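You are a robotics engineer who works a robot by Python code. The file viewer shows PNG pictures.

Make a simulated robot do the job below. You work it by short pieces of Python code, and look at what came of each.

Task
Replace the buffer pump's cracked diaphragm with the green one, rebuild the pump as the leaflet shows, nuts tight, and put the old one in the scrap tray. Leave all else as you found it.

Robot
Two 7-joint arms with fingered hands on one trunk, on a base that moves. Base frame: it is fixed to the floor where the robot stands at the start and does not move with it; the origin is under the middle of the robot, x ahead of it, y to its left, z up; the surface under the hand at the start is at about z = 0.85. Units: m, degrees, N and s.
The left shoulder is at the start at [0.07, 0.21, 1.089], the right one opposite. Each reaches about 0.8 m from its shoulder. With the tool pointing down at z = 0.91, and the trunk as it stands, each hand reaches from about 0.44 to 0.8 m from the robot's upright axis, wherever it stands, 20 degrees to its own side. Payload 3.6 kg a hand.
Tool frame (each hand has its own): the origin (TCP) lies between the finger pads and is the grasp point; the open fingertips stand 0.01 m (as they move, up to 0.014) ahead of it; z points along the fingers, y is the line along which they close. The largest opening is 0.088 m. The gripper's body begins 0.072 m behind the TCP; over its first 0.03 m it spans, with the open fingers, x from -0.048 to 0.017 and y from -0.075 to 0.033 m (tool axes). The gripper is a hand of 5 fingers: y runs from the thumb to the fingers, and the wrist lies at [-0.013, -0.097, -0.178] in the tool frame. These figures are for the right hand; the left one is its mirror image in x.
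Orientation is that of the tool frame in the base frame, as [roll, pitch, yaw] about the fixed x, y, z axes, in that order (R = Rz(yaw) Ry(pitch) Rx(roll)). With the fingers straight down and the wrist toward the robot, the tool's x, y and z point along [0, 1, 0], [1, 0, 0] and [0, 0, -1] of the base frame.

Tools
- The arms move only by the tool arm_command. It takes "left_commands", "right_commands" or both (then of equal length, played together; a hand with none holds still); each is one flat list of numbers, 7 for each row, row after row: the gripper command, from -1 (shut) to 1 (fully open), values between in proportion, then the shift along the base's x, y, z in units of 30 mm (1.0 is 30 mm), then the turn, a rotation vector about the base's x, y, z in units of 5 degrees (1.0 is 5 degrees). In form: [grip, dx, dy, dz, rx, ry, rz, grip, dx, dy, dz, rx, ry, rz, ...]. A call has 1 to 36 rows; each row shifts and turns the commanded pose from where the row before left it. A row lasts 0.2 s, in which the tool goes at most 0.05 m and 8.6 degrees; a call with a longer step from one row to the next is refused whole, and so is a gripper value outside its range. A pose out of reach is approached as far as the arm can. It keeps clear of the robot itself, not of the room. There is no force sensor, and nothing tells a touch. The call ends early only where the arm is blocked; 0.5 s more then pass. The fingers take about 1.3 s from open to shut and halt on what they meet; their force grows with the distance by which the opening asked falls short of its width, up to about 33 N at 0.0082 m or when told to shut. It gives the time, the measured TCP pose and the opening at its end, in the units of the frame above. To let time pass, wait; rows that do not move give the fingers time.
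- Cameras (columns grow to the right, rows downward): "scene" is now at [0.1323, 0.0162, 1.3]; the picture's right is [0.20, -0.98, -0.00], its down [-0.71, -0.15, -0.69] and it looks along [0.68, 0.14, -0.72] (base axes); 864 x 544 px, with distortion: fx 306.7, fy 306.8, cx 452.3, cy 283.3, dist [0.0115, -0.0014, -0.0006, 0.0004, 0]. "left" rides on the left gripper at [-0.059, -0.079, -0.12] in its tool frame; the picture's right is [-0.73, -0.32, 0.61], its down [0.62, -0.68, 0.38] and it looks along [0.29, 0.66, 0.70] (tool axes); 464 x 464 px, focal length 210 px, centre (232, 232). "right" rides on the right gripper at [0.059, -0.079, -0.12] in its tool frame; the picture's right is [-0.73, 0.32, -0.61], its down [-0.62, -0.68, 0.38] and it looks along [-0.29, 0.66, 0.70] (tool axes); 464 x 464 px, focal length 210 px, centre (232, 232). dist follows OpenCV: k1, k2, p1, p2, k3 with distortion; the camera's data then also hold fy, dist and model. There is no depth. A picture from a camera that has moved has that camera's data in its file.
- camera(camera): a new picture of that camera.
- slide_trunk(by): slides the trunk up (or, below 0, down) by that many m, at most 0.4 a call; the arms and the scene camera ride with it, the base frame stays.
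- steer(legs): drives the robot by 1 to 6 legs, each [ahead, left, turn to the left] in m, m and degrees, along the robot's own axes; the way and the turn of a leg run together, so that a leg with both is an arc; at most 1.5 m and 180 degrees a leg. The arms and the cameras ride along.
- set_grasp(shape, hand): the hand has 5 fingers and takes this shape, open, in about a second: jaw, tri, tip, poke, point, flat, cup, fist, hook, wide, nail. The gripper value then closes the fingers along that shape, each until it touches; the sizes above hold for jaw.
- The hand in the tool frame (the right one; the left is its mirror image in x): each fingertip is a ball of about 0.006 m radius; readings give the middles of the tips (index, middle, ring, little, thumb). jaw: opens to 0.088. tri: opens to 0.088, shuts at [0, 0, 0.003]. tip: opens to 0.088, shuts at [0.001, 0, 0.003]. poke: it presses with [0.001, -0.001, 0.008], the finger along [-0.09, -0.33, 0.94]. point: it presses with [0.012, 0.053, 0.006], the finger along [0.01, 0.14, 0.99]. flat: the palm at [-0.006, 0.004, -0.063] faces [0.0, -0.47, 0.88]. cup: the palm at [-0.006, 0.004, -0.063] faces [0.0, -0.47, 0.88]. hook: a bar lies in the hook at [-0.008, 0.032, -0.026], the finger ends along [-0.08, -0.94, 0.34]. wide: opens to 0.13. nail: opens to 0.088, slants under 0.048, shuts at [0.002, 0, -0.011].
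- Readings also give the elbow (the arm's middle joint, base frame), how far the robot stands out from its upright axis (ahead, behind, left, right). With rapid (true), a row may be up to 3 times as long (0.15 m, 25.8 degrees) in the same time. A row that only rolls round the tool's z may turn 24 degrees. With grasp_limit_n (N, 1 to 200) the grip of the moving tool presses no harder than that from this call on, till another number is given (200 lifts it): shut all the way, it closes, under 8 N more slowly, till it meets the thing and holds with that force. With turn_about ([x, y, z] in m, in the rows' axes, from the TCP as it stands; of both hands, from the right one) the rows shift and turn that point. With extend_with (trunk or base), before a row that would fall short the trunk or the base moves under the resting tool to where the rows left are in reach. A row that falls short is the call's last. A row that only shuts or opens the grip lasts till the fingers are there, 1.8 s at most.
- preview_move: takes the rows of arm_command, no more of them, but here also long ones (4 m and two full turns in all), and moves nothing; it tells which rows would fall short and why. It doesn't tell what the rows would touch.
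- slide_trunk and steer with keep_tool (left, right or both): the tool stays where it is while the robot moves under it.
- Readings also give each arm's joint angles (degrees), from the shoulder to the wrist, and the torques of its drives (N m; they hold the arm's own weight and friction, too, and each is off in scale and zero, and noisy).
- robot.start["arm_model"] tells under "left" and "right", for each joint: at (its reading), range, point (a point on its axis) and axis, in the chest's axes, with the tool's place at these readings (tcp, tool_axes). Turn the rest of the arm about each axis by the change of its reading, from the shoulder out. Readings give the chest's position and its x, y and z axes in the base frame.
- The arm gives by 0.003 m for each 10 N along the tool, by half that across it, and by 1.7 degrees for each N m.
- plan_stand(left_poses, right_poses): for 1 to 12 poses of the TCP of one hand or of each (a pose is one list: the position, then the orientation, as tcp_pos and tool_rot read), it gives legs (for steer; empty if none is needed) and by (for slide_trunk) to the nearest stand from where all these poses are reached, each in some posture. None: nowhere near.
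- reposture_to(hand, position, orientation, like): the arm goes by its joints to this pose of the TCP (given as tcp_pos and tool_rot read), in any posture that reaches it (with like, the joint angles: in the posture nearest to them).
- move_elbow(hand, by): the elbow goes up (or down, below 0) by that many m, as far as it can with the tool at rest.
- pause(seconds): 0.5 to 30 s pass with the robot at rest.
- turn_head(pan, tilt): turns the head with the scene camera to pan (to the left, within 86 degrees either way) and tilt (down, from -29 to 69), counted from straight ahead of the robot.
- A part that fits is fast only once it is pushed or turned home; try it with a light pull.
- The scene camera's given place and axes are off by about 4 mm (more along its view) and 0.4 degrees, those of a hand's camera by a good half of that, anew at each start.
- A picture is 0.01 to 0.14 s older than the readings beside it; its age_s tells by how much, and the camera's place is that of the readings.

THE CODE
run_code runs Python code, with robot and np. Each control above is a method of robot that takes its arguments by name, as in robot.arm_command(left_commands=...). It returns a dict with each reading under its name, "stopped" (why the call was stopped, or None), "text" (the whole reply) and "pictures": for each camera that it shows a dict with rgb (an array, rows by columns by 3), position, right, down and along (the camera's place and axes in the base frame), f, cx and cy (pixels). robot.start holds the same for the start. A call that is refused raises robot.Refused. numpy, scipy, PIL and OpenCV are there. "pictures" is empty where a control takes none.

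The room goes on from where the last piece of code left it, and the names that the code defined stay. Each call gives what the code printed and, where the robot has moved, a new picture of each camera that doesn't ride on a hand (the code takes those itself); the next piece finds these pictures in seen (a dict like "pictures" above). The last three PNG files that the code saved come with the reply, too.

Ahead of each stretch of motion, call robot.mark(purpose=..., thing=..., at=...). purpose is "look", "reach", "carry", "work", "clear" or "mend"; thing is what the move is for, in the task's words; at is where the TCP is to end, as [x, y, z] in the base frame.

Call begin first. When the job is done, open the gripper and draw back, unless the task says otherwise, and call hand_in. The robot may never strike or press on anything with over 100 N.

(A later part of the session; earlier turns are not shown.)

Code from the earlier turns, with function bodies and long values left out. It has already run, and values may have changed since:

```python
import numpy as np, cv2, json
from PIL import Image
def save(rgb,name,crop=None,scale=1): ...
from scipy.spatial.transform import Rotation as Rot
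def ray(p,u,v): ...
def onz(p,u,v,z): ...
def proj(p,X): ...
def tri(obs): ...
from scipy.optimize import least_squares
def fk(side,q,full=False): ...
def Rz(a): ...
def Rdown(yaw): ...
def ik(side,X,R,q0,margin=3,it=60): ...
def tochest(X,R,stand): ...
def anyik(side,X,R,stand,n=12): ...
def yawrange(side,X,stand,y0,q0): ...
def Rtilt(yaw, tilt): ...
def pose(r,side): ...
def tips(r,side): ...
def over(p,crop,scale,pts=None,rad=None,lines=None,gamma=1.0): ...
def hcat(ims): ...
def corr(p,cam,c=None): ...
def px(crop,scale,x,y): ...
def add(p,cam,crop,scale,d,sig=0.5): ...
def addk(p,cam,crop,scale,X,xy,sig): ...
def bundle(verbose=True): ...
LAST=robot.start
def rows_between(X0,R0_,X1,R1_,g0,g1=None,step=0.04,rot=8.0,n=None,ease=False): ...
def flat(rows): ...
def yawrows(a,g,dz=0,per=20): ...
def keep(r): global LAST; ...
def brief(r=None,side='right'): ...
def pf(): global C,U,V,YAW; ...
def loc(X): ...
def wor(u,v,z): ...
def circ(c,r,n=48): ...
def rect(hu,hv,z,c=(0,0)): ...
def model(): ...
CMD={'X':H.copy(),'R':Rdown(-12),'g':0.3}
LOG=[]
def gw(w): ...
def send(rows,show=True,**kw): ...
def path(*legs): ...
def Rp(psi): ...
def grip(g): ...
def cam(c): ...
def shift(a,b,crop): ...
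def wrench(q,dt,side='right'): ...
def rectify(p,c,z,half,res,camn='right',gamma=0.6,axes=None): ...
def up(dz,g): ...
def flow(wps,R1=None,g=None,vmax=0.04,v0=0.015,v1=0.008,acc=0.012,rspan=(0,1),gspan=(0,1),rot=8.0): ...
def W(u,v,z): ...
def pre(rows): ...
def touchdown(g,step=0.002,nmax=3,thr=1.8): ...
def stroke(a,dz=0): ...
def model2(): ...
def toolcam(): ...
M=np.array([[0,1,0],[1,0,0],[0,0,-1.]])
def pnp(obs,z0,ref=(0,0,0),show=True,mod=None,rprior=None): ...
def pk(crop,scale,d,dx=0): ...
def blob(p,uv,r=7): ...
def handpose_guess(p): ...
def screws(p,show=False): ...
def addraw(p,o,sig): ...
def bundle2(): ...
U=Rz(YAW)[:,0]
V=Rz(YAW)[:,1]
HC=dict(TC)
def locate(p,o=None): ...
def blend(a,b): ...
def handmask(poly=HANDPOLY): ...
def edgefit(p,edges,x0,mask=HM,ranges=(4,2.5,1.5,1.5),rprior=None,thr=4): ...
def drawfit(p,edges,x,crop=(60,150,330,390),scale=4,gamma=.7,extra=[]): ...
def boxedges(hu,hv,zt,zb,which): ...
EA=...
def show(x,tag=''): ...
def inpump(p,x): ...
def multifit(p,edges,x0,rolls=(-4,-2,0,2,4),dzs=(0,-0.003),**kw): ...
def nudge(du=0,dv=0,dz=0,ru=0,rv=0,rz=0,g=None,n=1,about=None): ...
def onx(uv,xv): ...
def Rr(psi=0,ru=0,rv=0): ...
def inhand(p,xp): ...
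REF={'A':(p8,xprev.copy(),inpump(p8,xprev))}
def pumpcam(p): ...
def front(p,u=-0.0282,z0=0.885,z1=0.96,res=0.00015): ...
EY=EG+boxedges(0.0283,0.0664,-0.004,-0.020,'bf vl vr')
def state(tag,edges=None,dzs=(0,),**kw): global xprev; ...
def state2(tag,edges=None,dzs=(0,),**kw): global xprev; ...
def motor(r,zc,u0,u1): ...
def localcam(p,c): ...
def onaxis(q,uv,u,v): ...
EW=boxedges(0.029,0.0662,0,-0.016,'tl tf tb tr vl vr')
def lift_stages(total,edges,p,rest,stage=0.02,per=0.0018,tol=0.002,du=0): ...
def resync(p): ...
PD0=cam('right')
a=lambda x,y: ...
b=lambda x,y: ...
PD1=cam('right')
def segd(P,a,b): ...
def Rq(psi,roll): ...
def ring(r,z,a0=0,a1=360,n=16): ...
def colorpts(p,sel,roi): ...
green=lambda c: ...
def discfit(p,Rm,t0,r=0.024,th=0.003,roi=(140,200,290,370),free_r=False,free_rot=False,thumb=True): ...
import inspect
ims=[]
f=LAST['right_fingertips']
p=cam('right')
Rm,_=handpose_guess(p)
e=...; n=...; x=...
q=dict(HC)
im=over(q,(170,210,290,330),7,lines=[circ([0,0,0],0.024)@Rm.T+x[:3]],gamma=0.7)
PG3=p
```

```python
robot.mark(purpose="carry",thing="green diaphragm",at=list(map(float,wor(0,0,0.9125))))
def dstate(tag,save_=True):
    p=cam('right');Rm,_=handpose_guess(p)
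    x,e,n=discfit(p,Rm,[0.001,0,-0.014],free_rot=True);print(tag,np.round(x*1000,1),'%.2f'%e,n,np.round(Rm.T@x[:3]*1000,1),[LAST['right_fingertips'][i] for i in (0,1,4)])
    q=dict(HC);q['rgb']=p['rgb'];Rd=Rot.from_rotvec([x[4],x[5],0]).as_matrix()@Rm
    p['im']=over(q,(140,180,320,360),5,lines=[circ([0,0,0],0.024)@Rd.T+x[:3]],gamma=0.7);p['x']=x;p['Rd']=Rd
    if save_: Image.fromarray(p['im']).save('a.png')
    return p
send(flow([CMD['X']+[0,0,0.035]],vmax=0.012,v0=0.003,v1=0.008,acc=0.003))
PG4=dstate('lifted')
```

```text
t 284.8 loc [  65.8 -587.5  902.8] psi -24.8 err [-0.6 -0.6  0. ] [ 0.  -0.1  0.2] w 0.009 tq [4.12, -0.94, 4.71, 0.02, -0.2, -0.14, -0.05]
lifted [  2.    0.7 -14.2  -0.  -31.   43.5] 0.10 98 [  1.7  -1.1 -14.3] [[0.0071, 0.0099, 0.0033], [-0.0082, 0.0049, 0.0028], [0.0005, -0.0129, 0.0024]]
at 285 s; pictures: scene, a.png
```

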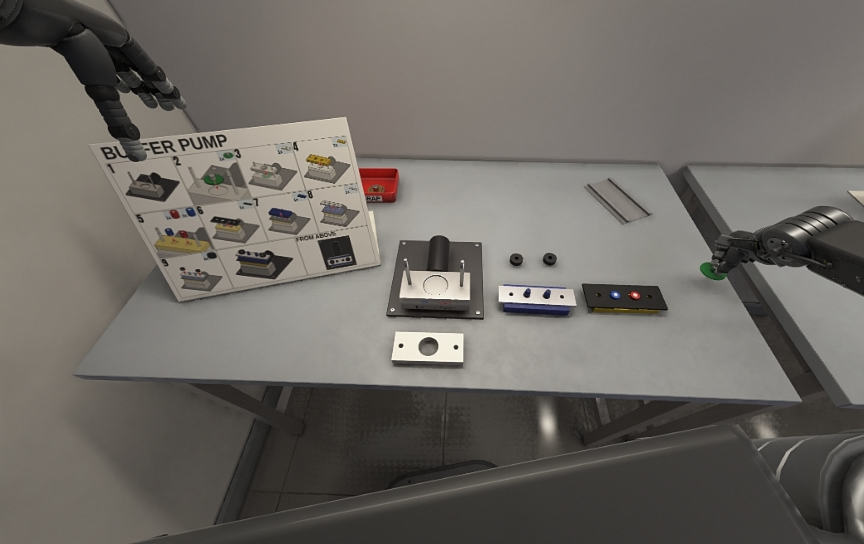

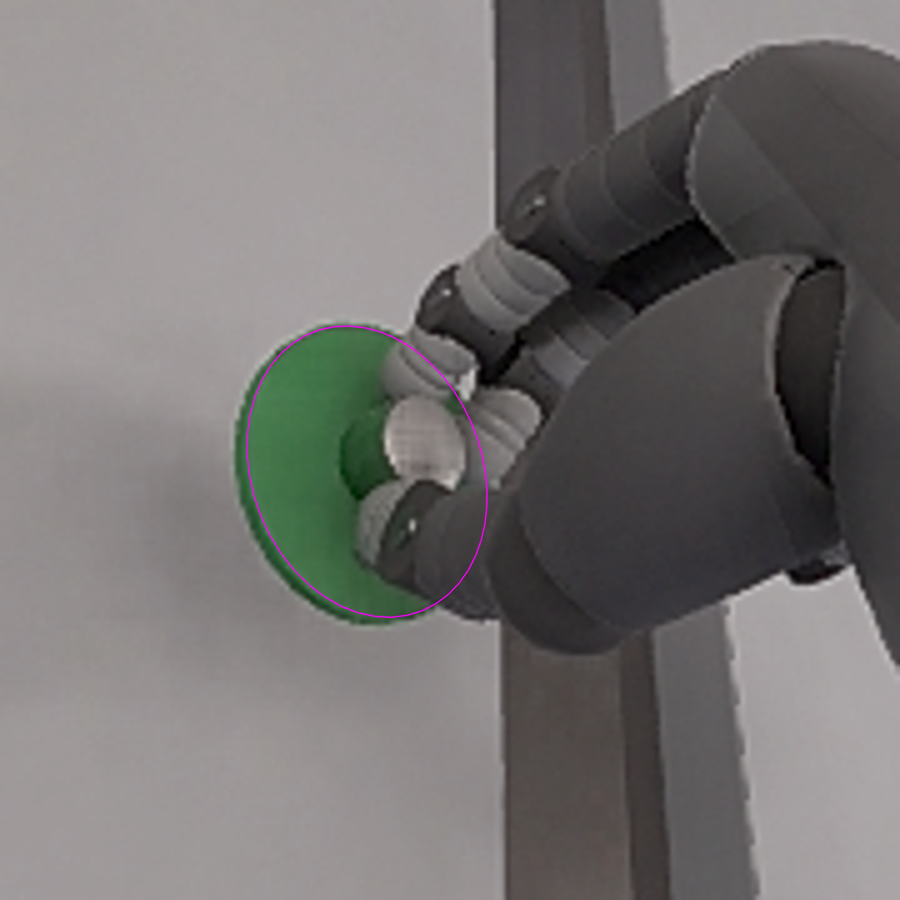

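```python
rows=flow([wor(0.06,-0.52,0.96),wor(0.035,-0.3,1.012),wor(0.005,-0.07,1.018),wor(-0.002,-0.003,0.992),wor(-0.002,0,0.945)],R1=Rq(0,-4),vmax=0.036,v0=0.008,v1=0.006,acc=0.006,rspan=(0.05,0.8))
print(len(rows));send(pre(rows))
PG5=dstate('over pump')
h,Rh=locate(PG5);print('hand',np.round(h*1000,1),np.round(np.degrees(Rot.from_matrix(Rh).as_rotvec()),2),'cmd',np.round(loc(CMD['X'])*1000,1))
print('disc',np.round((h+Rh@PG5['x'][:3])*1000,1),'tilt',np.round(np.degrees(Rot.from_matrix(Rh@PG5['Rd']).as_rotvec()),1))
qq=pumpcam(PG5)
Image.fromarray(over(qq,(60,130,330,400),3.5,lines=[circ([0,0,0.9],0.025)],gamma=0.7)).save('b.png')
```

```text
23
t 290.7 loc [ -1.4  -0.5 943.8] psi -0.3 err [ 0.5 -0.6 -1.2] [ 0.2  0.1 -0.3] w 0.0079 tq [9.43, 0.81, 4.08, -0.11, -0.38, 0.31, 0.01]
over pump [  4.5   0.2 -18.2  -0.   17.8 -12.3] 0.13 90 [  4.5  -1.1 -18.2] [[0.0088, 0.0106, 0.0031], [-0.007, 0.0056, 0.0035], [0.0002, -0.0132, 0.0033]]
hand [ -2.8  -0.1 943. ] [-3.78  0.09 -0.23] cmd [ -2.  -0. 945.]
disc [  1.7  -1.2 924.9] tilt [ 1.  -0.7  0.1]
at 291 s; pictures: scene, a.png, b.png
```

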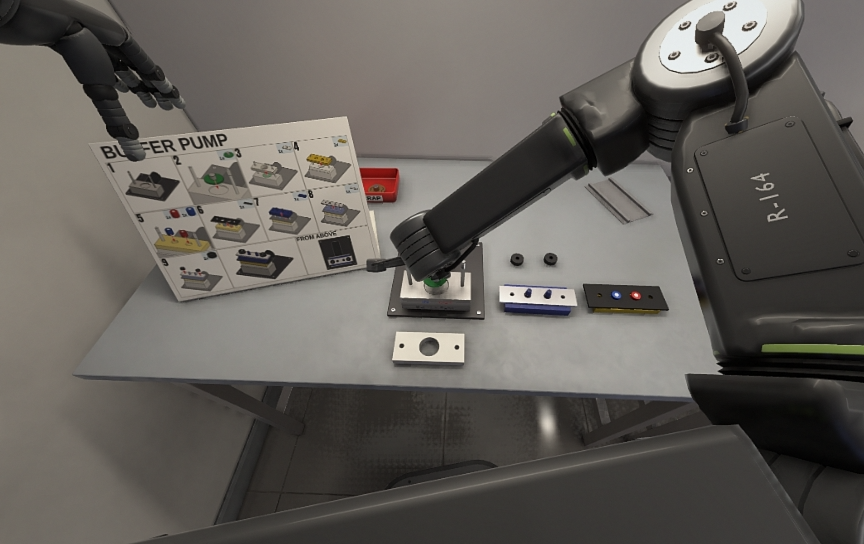

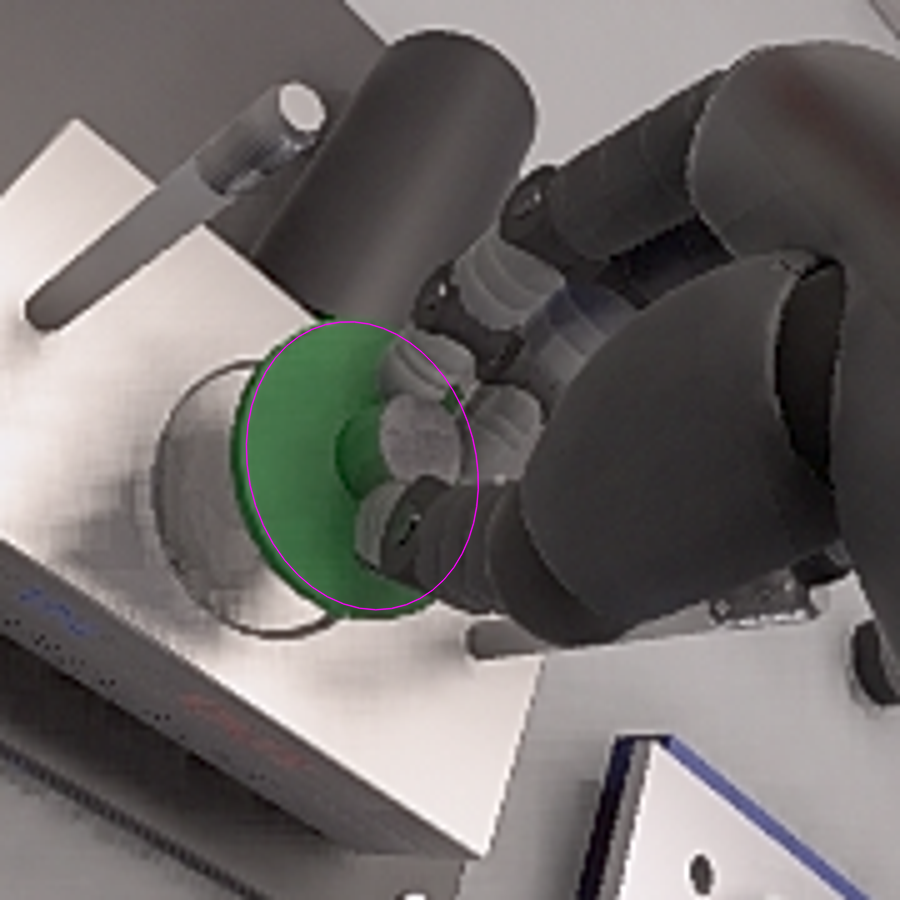

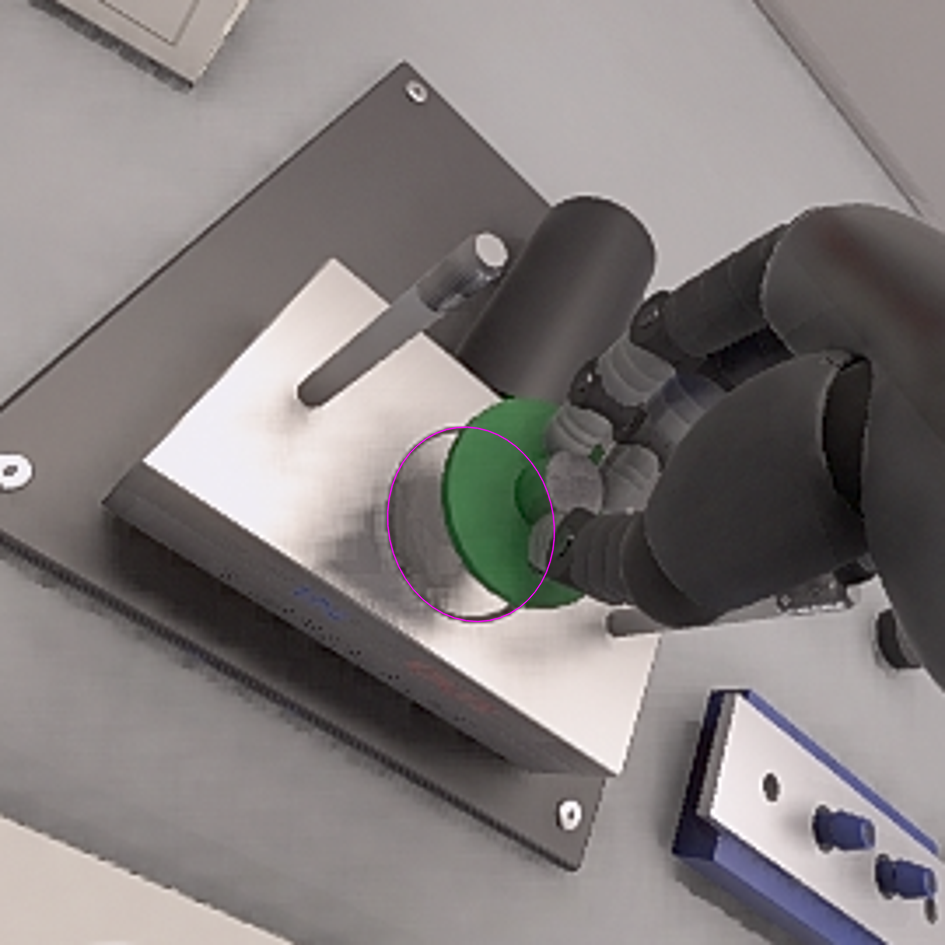

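```python
def knobc(r):
    f=np.array(r['right_fingertips'])[[0,1,4]]@M*1000
    s=least_squares(lambda x:np.hypot(f[:,0]-x[0],f[:,1]-x[1])-x[2]-np.array([0,0,1.0]),[0,0,12]).x
    return s,f[:,2].mean()
for pp in (PG3,PG4,PG5): print(knobc(pp['r']))
o,d=ray(HC,423/5+140-0.4,440/5+180-0.4)
for z in (4,2,1,0,-2): print(z,np.round((o+d*(z/1000-o[2])/d[2])*1000,1))
ims=[]
for pp in (PD0,PD1):
    qq=pumpcam(pp);uv=proj(qq,np.array([[0,0,0.9]]))[0].astype(int)
    ims.append(over(qq,(uv[0]-45,uv[1]-45,uv[0]+45,uv[1]+45),7,lines=[circ([0,0,0.9],0.025),circ([0,0,0.912],0.0078)],gamma=0.7))
Image.fromarray(np.hstack(ims)).save('a.png')
qq=pumpcam(PG5);uv=proj(qq,np.array([[0,0,0.9]]))[0].astype(int)
Image.fromarray(over(qq,(uv[0]-35,uv[1]-45,uv[0]+55,uv[1]+45),10,lines=[circ([0,0,0.9],0.025)],gamma=0.7)).save('b.png')
```

```text
(array([-0.025 ,  1.5538, 11.9181]), np.float64(-3.1666666666666665))
(array([-0.4561,  2.0173, 11.5361]), np.float64(-2.8333333333333335))
(array([-0.4422,  3.6032, 12.2039]), np.float64(-3.2999999999999994))
4 [-1.2  3.3  4. ]
2 [0.2 2.4 2. ]
1 [0.8 1.9 1. ]
0 [1.5 1.4 0. ]
-2 [ 2.9  0.5 -2. ]
at 291 s; pictures: a.png, b.png
```

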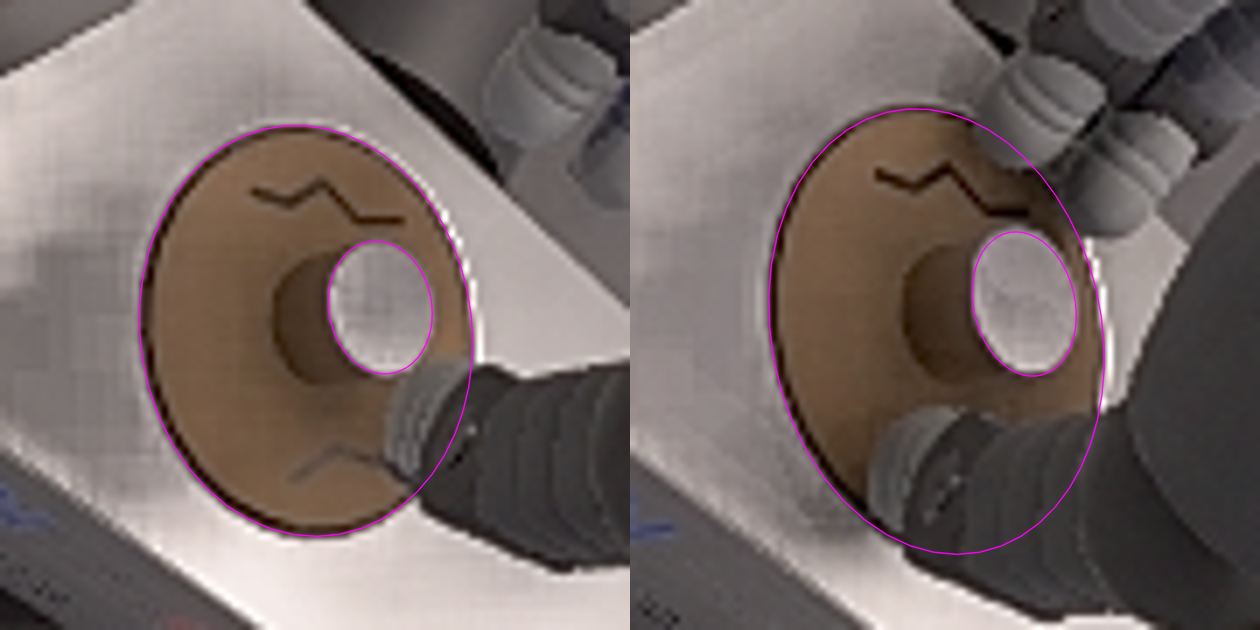

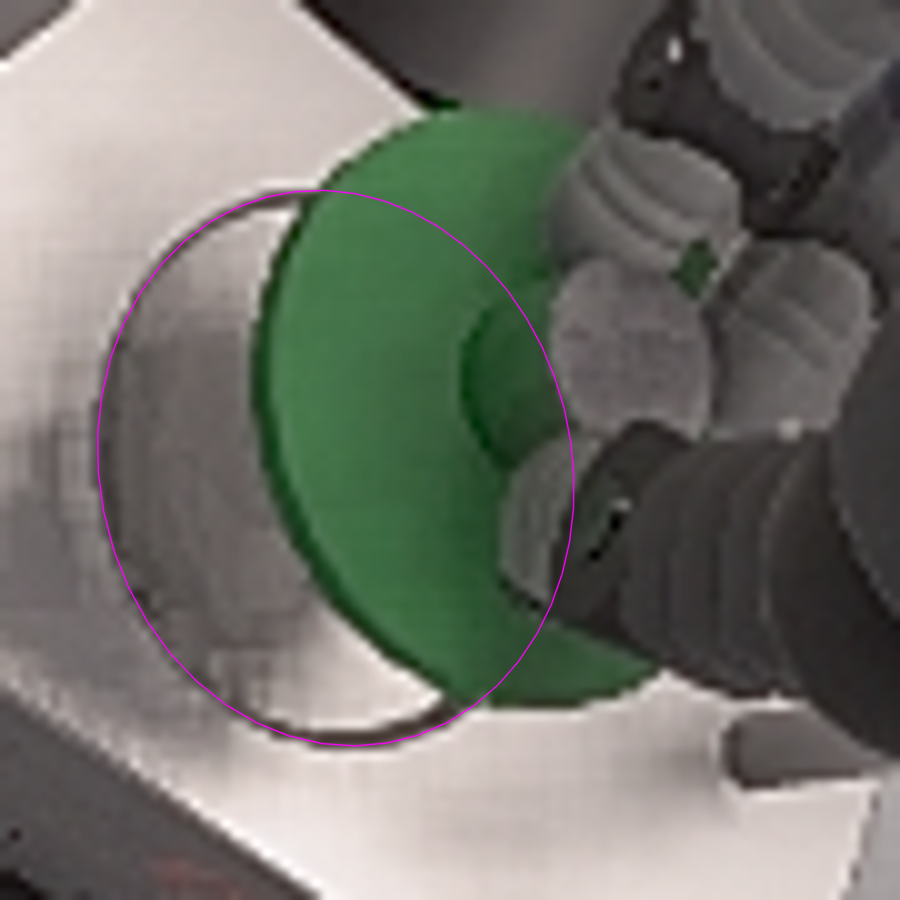

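```python
tb=np.array(LOG[-1][5])
rows=flow([CMD['X']+0.0027*U-0.0019*V+[0,0,-0.028]],R1=Rq(0,-5),vmax=0.008,v0=0.004,v1=0.002,acc=0.002)
send(rows)
def seatview(p,name='a.png'):
    h,Rh=locate(p);k,_=knobc(p['r']);c=h+Rh@np.array([k[0]/1000,k[1]/1000,-0.003])
    print('hand',np.round(h*1000,1),np.round(np.degrees(Rot.from_matrix(Rh).as_rotvec()),2),'knob',np.round(c*1000,1),[p['r']['right_fingertips'][i] for i in (0,1,4)])
    qq=pumpcam(p);uv=proj(qq,np.array([[0,0,0.9]]))[0].astype(int)
    Image.fromarray(over(qq,(uv[0]-42,uv[1]-45,uv[0]+48,uv[1]+45),10,lines=[circ([0,0,0.9],0.025),circ([0,0,h[2]-0.010],0.024),circ([0,0,h[2]+0.002],0.0078)],gamma=0.7)).save(name)
    save(p['rgb'],'b.png',crop=(uv[0]-42,uv[1]-45,uv[0]+48,uv[1]+45),scale=10)
PG6=cam('right');seatview(PG6)
print('F',wrench(LAST['right_joint angles'],np.array(LOG[-1][5])-tb)[:3])
```

```text
t 292.5 loc [  0.1  -4.3 914.3] psi -0.2 err [-1.1 -2.3 -2.7] [ 0.2 -0.1 -0.2] w 0.0079 tq [9.58, 0.39, 3.76, -0.24, -0.43, 0.26, -0.03]
hand [ -0.4  -2.  914.8] [-4.81 -0.08 -0.16] knob [ -0.6   0.7 911.5] [[0.0088, 0.0106, 0.0031], [-0.007, 0.0069, 0.0022], [0.0002, -0.0132, 0.0033]]
F [-0.5732 -0.0928  0.9042]
at 293 s; pictures: scene, a.png, b.png
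```

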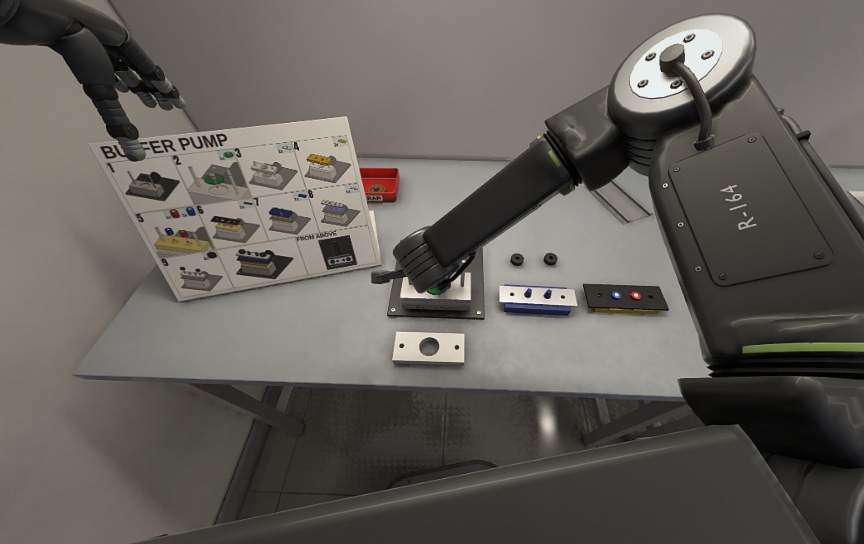

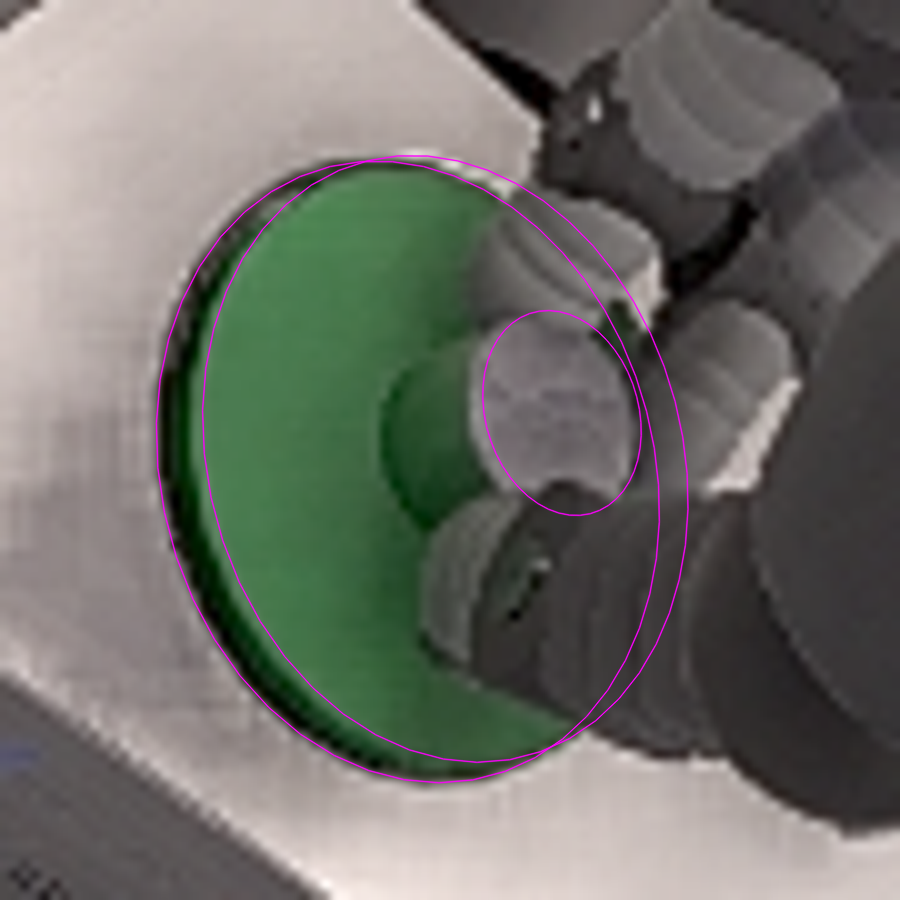

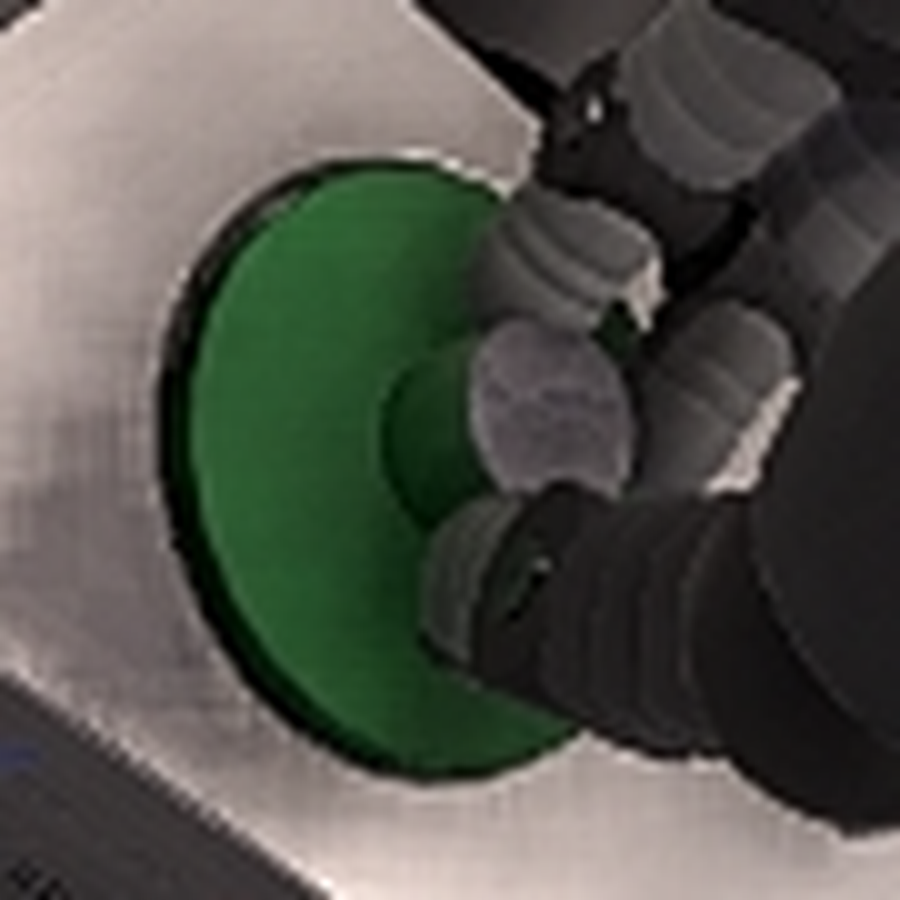

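```python
tb=np.mean([LOG[-1][5]],0)
send(nudge(du=0.0004,dv=-0.0003,dz=-0.0042,n=3))
PG7=cam('right');seatview(PG7)
print('F',wrench(LAST['right_joint angles'],np.array(LOG[-1][5])-tb)[:3])
```

```text
t 293.6 loc [  1.1  -2.7 912.6] psi -0.2 err [-0.1 -0.5 -0.2] [ 0.3 -0.3 -0.2] w 0.008 tq [8.55, -0.12, 3.27, 0.06, -0.47, 0.24, 0.08]
hand [  0.1  -2.1 911. ] [-4.73 -0.16 -0.12] knob [ -0.6   1.7 907.7] [[0.0088, 0.0106, 0.0031], [-0.0064, 0.0057, 0.0027], [0.0004, -0.0134, 0.0023]]
F [-0.5396 -0.3903  2.2645]
at 294 s; pictures: scene, a.png, b.png
```

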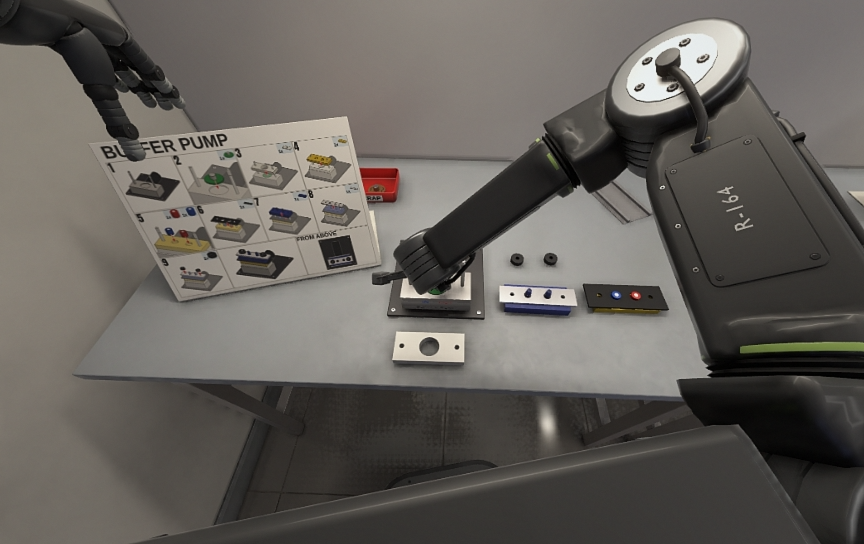

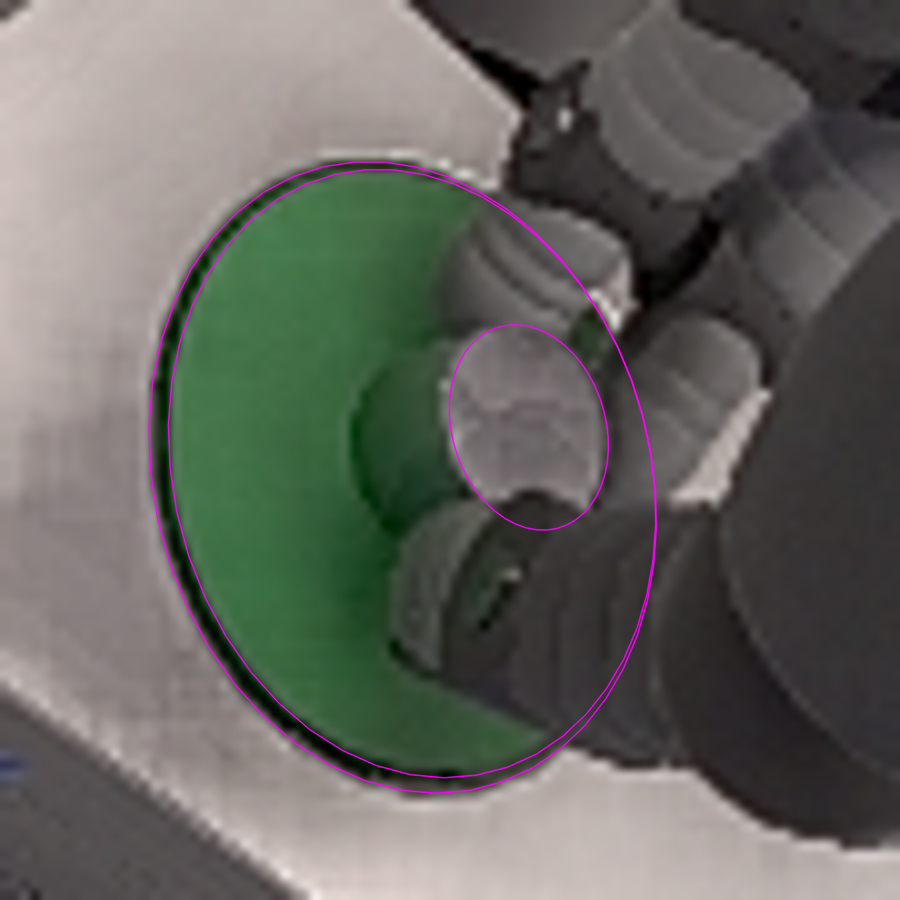

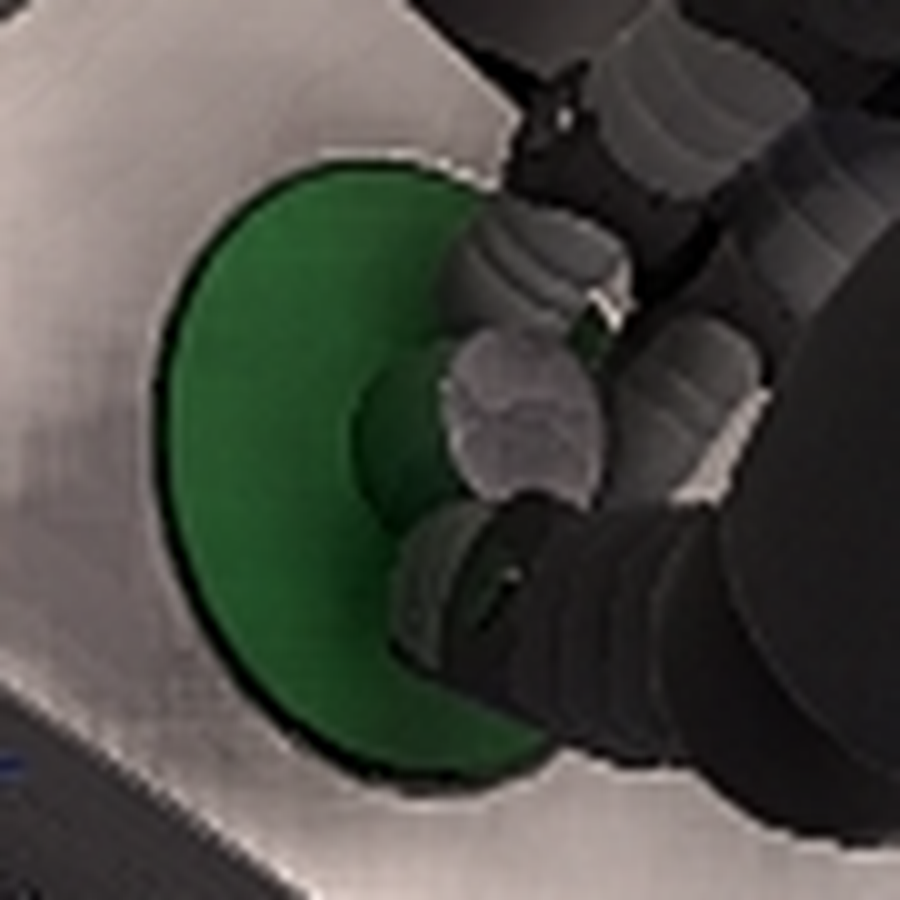

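```python
robot.mark(purpose="clear",thing="green diaphragm",at=list(map(float,wor(-0.015,0,0.935))))
send(nudge(dz=0.0015,g=gw(0.026))+grip(gw(0.03)))
send(flow([CMD['X']+[0,0,0.012],wor(-0.015,0.001,0.938)],g=gw(0.045),vmax=0.012,v0=0.004,v1=0.008,acc=0.004,gspan=(0.3,1)))
p=cam('right');PG8=p;resync(p)
ims=[]
for pp in (PD0,PG8):
    qq=pumpcam(pp);uv=proj(qq,np.array([[0,0,0.9]]))[0].astype(int)
    ims.append(over(qq,(uv[0]-45,uv[1]-45,uv[0]+45,uv[1]+45),7,lines=[circ([0,0,0.9],0.025),circ([0,0,0.912],0.0078)],gamma=0.7))
Image.fromarray(np.hstack(ims)).save('a.png')
save(p['rgb'],'b.png',scale=2)
```

```text
t 295.4 loc [  1.8  -3.9 912.4] psi -0.2 err [ 0.3 -1.8 -1.9] [ 0.2 -0.2 -0.2] w 0.0287 tq [8.96, 0.48, 3.7, -0.16, -0.43, 0.28, 0.0]
t 296.9 loc [-16.    0.4 936.4] psi -0.2 err [-1.1 -0.4 -1.6] [ 0.1 -0.3 -0.2] w 0.0438 tq [9.22, 0.23, 3.95, -0.15, -0.35, 0.27, -0.02]
resync [-1.1  0.5 -2. ]
at 297 s; pictures: scene, a.png, b.png
```

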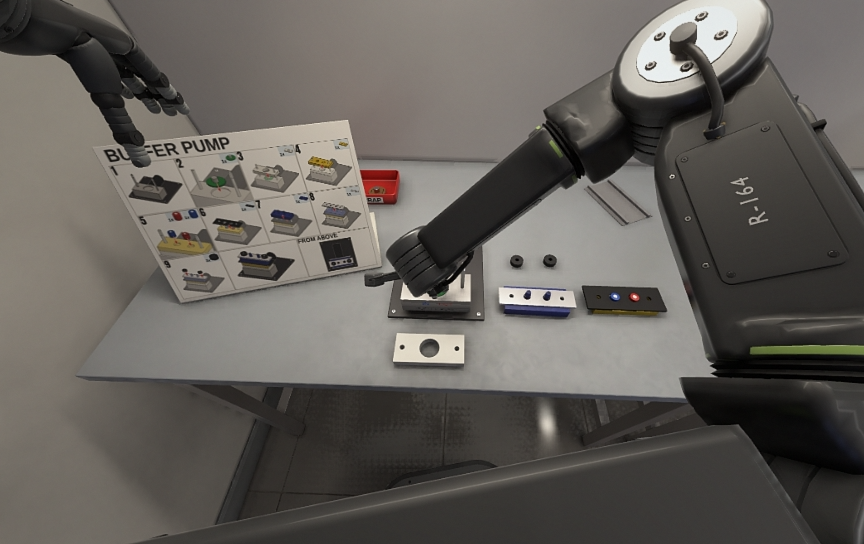

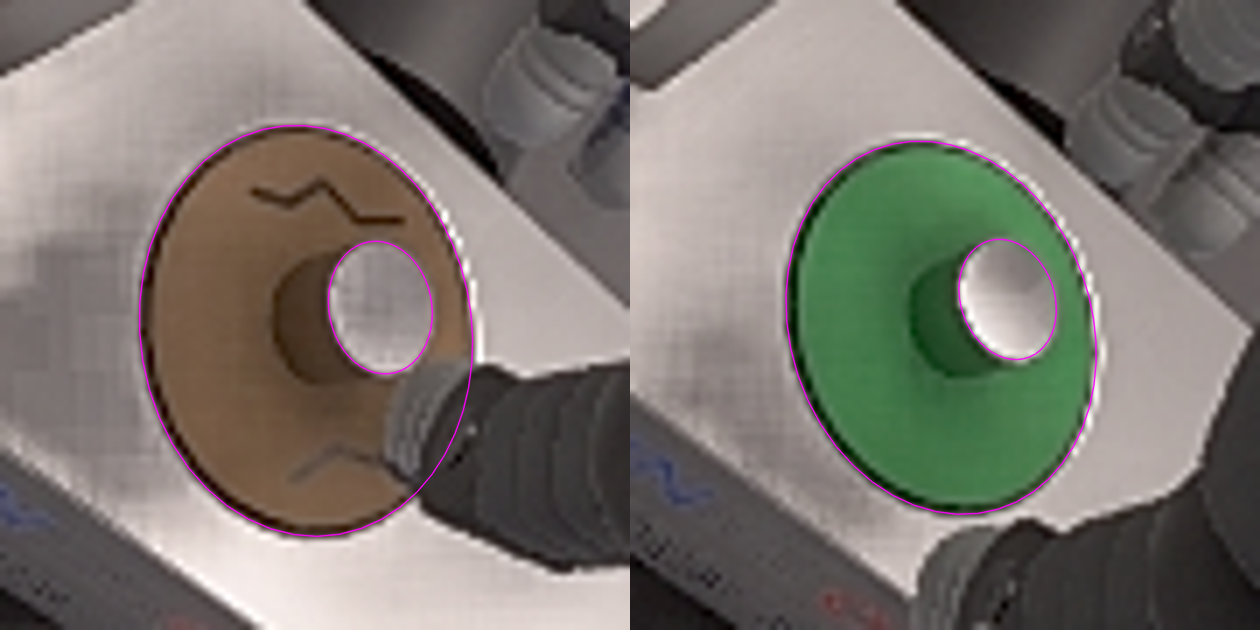

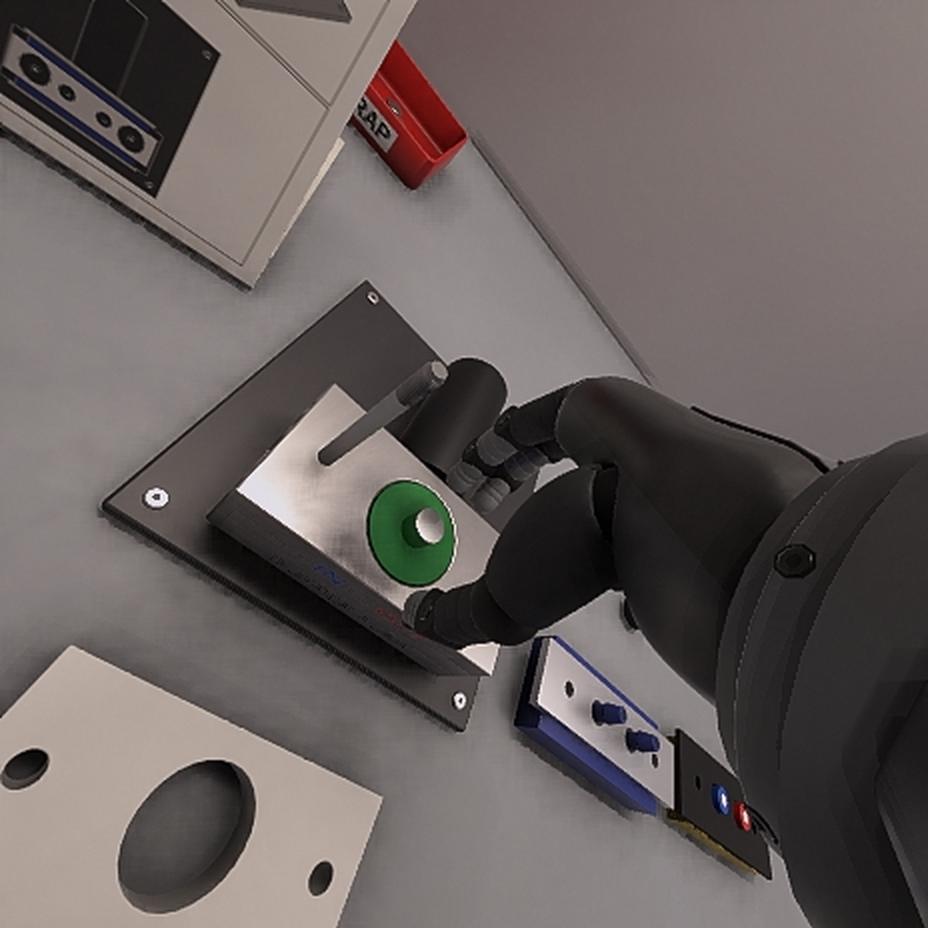

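```python
for k in REF: 
    v=REF[k]
    if isinstance(v,dict): show(v['x'],k+' hand');show(v['w'],k+' w')
    else: show(v,k)
for n,E in (('EW',EW),('EY',EY),('EA',EA)):
    print(n,[np.round(np.array(e)[[0,-1]]*1000,1).tolist() for e in E])
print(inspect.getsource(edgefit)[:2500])
x0=inhand(p,[-0.1193,0.008,0.866,0,0,np.radians(0.4)])
x,e,n=multifit(p,EW,x0,rolls=(0,),dzs=(0,));show(inpump(p,x),'W %.2f %d'%(e,n))
Image.fromarray(drawfit(p,EW,x,crop=(0,300,230,464),scale=4)).save('a.png')
```

```text
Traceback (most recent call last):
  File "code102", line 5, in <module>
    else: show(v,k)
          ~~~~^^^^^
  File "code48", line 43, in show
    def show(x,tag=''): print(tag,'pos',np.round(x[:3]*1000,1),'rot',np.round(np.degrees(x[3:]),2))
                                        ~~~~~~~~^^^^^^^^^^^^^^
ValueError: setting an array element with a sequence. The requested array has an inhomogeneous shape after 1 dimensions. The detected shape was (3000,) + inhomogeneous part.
at 297 s; pictures: none, as the robot has not moved
```

```python
for k in REF: 
    v=REF[k]
    try:
        if isinstance(v,dict): show(v['x'],k+' hand');show(v['w'],k+' w')
        elif isinstance(v,(tuple,list)):
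            print(k,[type(a).__name__ for a in v])
            for a in v:
                if isinstance(a,np.ndarray) and a.shape==(6,): show(a,'   ')
        else: show(v,k)
    except Exception as ex: print(k,type(v))
for n,E in (('EW',EW),('EY',EY),('EA',EA)):
    print(n,[np.round(np.array(e)[[0,-1]]*1000,1).tolist() for e in E])
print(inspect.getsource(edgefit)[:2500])
x0=inhand(p,[-0.1193,0.008,0.866,0,0,np.radians(0.4)])
x,e,n=multifit(p,EW,x0,rolls=(0,),dzs=(0,));show(inpump(p,x),'W %.2f %d'%(e,n))
Image.fromarray(drawfit(p,EW,x,crop=(0,300,230,464),scale=4)).save('a.png')
```

```text
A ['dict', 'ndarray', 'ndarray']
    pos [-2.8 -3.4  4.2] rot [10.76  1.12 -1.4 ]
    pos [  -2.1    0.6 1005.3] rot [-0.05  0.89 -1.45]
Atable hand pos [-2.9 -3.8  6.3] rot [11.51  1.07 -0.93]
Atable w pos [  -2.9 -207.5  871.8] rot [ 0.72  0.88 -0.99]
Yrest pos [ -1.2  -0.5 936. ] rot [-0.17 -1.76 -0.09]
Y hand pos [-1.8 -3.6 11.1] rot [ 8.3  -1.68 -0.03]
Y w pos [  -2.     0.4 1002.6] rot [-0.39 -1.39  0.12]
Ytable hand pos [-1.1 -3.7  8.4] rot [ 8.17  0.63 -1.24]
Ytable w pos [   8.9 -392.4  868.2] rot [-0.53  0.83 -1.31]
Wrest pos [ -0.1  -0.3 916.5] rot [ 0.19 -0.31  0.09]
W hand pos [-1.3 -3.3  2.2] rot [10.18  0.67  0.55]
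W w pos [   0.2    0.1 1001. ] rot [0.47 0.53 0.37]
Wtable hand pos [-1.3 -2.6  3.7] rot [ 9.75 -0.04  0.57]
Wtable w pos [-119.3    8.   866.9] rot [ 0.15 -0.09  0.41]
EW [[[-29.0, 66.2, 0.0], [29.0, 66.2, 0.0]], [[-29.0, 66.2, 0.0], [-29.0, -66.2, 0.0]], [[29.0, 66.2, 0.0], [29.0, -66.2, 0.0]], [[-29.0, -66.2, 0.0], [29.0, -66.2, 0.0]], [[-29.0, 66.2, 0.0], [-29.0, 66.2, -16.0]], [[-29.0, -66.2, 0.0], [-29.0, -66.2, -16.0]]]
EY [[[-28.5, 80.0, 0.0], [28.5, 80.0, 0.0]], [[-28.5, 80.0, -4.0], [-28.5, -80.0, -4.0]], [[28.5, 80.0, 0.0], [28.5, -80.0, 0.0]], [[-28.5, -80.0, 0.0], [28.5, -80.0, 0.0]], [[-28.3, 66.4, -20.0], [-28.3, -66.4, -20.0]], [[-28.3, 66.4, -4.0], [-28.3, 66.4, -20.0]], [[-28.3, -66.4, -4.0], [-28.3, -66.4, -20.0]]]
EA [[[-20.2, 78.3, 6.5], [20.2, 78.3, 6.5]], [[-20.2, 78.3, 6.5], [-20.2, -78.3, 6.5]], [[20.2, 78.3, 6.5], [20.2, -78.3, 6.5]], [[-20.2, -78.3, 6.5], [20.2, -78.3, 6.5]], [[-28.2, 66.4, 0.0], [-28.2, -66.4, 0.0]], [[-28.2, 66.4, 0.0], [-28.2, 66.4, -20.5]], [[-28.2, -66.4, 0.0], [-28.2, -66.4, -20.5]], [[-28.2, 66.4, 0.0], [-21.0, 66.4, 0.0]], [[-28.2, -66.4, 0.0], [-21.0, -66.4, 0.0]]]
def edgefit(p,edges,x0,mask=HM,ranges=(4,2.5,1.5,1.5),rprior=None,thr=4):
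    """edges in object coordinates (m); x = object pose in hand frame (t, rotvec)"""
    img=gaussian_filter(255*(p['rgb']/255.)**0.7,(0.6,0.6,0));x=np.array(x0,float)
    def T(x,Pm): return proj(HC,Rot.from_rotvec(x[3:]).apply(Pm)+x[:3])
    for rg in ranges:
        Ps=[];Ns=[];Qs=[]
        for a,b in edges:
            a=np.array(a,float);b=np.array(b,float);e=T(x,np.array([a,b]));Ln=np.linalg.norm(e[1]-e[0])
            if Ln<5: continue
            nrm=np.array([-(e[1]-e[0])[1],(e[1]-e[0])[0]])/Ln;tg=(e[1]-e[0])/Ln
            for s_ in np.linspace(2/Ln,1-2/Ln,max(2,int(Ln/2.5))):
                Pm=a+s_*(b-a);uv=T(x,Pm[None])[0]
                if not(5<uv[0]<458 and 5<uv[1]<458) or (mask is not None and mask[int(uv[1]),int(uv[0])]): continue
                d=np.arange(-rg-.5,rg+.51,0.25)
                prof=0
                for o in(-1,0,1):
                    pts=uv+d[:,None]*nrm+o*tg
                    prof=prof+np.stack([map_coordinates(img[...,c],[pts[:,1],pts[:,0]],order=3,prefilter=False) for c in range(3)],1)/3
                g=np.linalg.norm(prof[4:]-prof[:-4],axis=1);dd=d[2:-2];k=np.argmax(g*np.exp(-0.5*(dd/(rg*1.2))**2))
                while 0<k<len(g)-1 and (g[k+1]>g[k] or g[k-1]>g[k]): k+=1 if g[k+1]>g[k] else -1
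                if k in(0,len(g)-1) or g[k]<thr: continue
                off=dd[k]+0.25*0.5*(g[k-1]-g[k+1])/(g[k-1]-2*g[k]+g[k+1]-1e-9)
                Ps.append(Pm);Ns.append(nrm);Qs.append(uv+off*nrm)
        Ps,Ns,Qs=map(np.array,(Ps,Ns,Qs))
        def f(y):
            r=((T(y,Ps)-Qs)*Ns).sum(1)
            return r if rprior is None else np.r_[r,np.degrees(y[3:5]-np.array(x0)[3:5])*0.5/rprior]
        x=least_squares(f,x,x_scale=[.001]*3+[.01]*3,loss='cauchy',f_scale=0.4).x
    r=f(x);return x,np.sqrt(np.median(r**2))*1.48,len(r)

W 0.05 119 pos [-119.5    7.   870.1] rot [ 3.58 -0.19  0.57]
at 297 s; pictures: a.png
```

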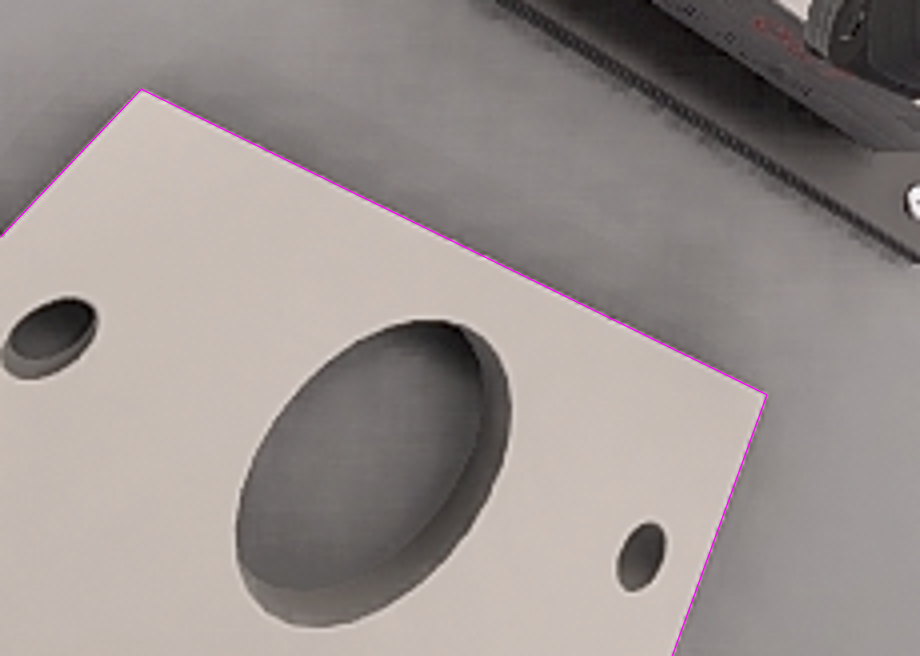

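```python
tgt=wor(-0.1193,0.0108,0.8648)
robot.mark(purpose="reach",thing="white plate",at=list(map(float,tgt)))
rows=flow([wor(-0.075,0.007,0.935),wor(-0.113,0.0105,0.915),wor(-0.1193,0.0108,0.89),tgt],R1=Rq(0.4,-8),g=gw(0.072),vmax=0.025,v0=0.008,v1=0.004,acc=0.005,rspan=(0,0.6),gspan=(0,0.45))
send(pre(rows))
xprev=REF['Wtable']['x'].copy();xprev[3]=np.radians(8)
p=state2('W open',edges=EW,rolls=(-2,0,2),dzs=(0,-0.002))
Image.fromarray(drawfit(p,EW,p['x'],crop=(40,130,340,400),scale=3)).save('a.png')
```

```text
t 299.3 loc [-118.4   11.1  866.3] psi 0.3 err [0.9 0.1 1.5] [-0.   0.  -0.1] w 0.0736 tq [7.85, 0.09, 2.73, 0.36, -0.31, 0.36, 0.06]
W open 0.05 105 pos [ 0.5 -5.   0.3] rot [ 7.96 -0.14  0.17]
   world pos [-118.8    5.9  865.8] rot [-0.04 -0.13  0.49]
    [[0.0071, 0.0417, 0.0044], [-0.0069, 0.0422, 0.0034], [-0.0007, -0.0435, 0.0018]]
at 299 s; pictures: scene, a.png
```

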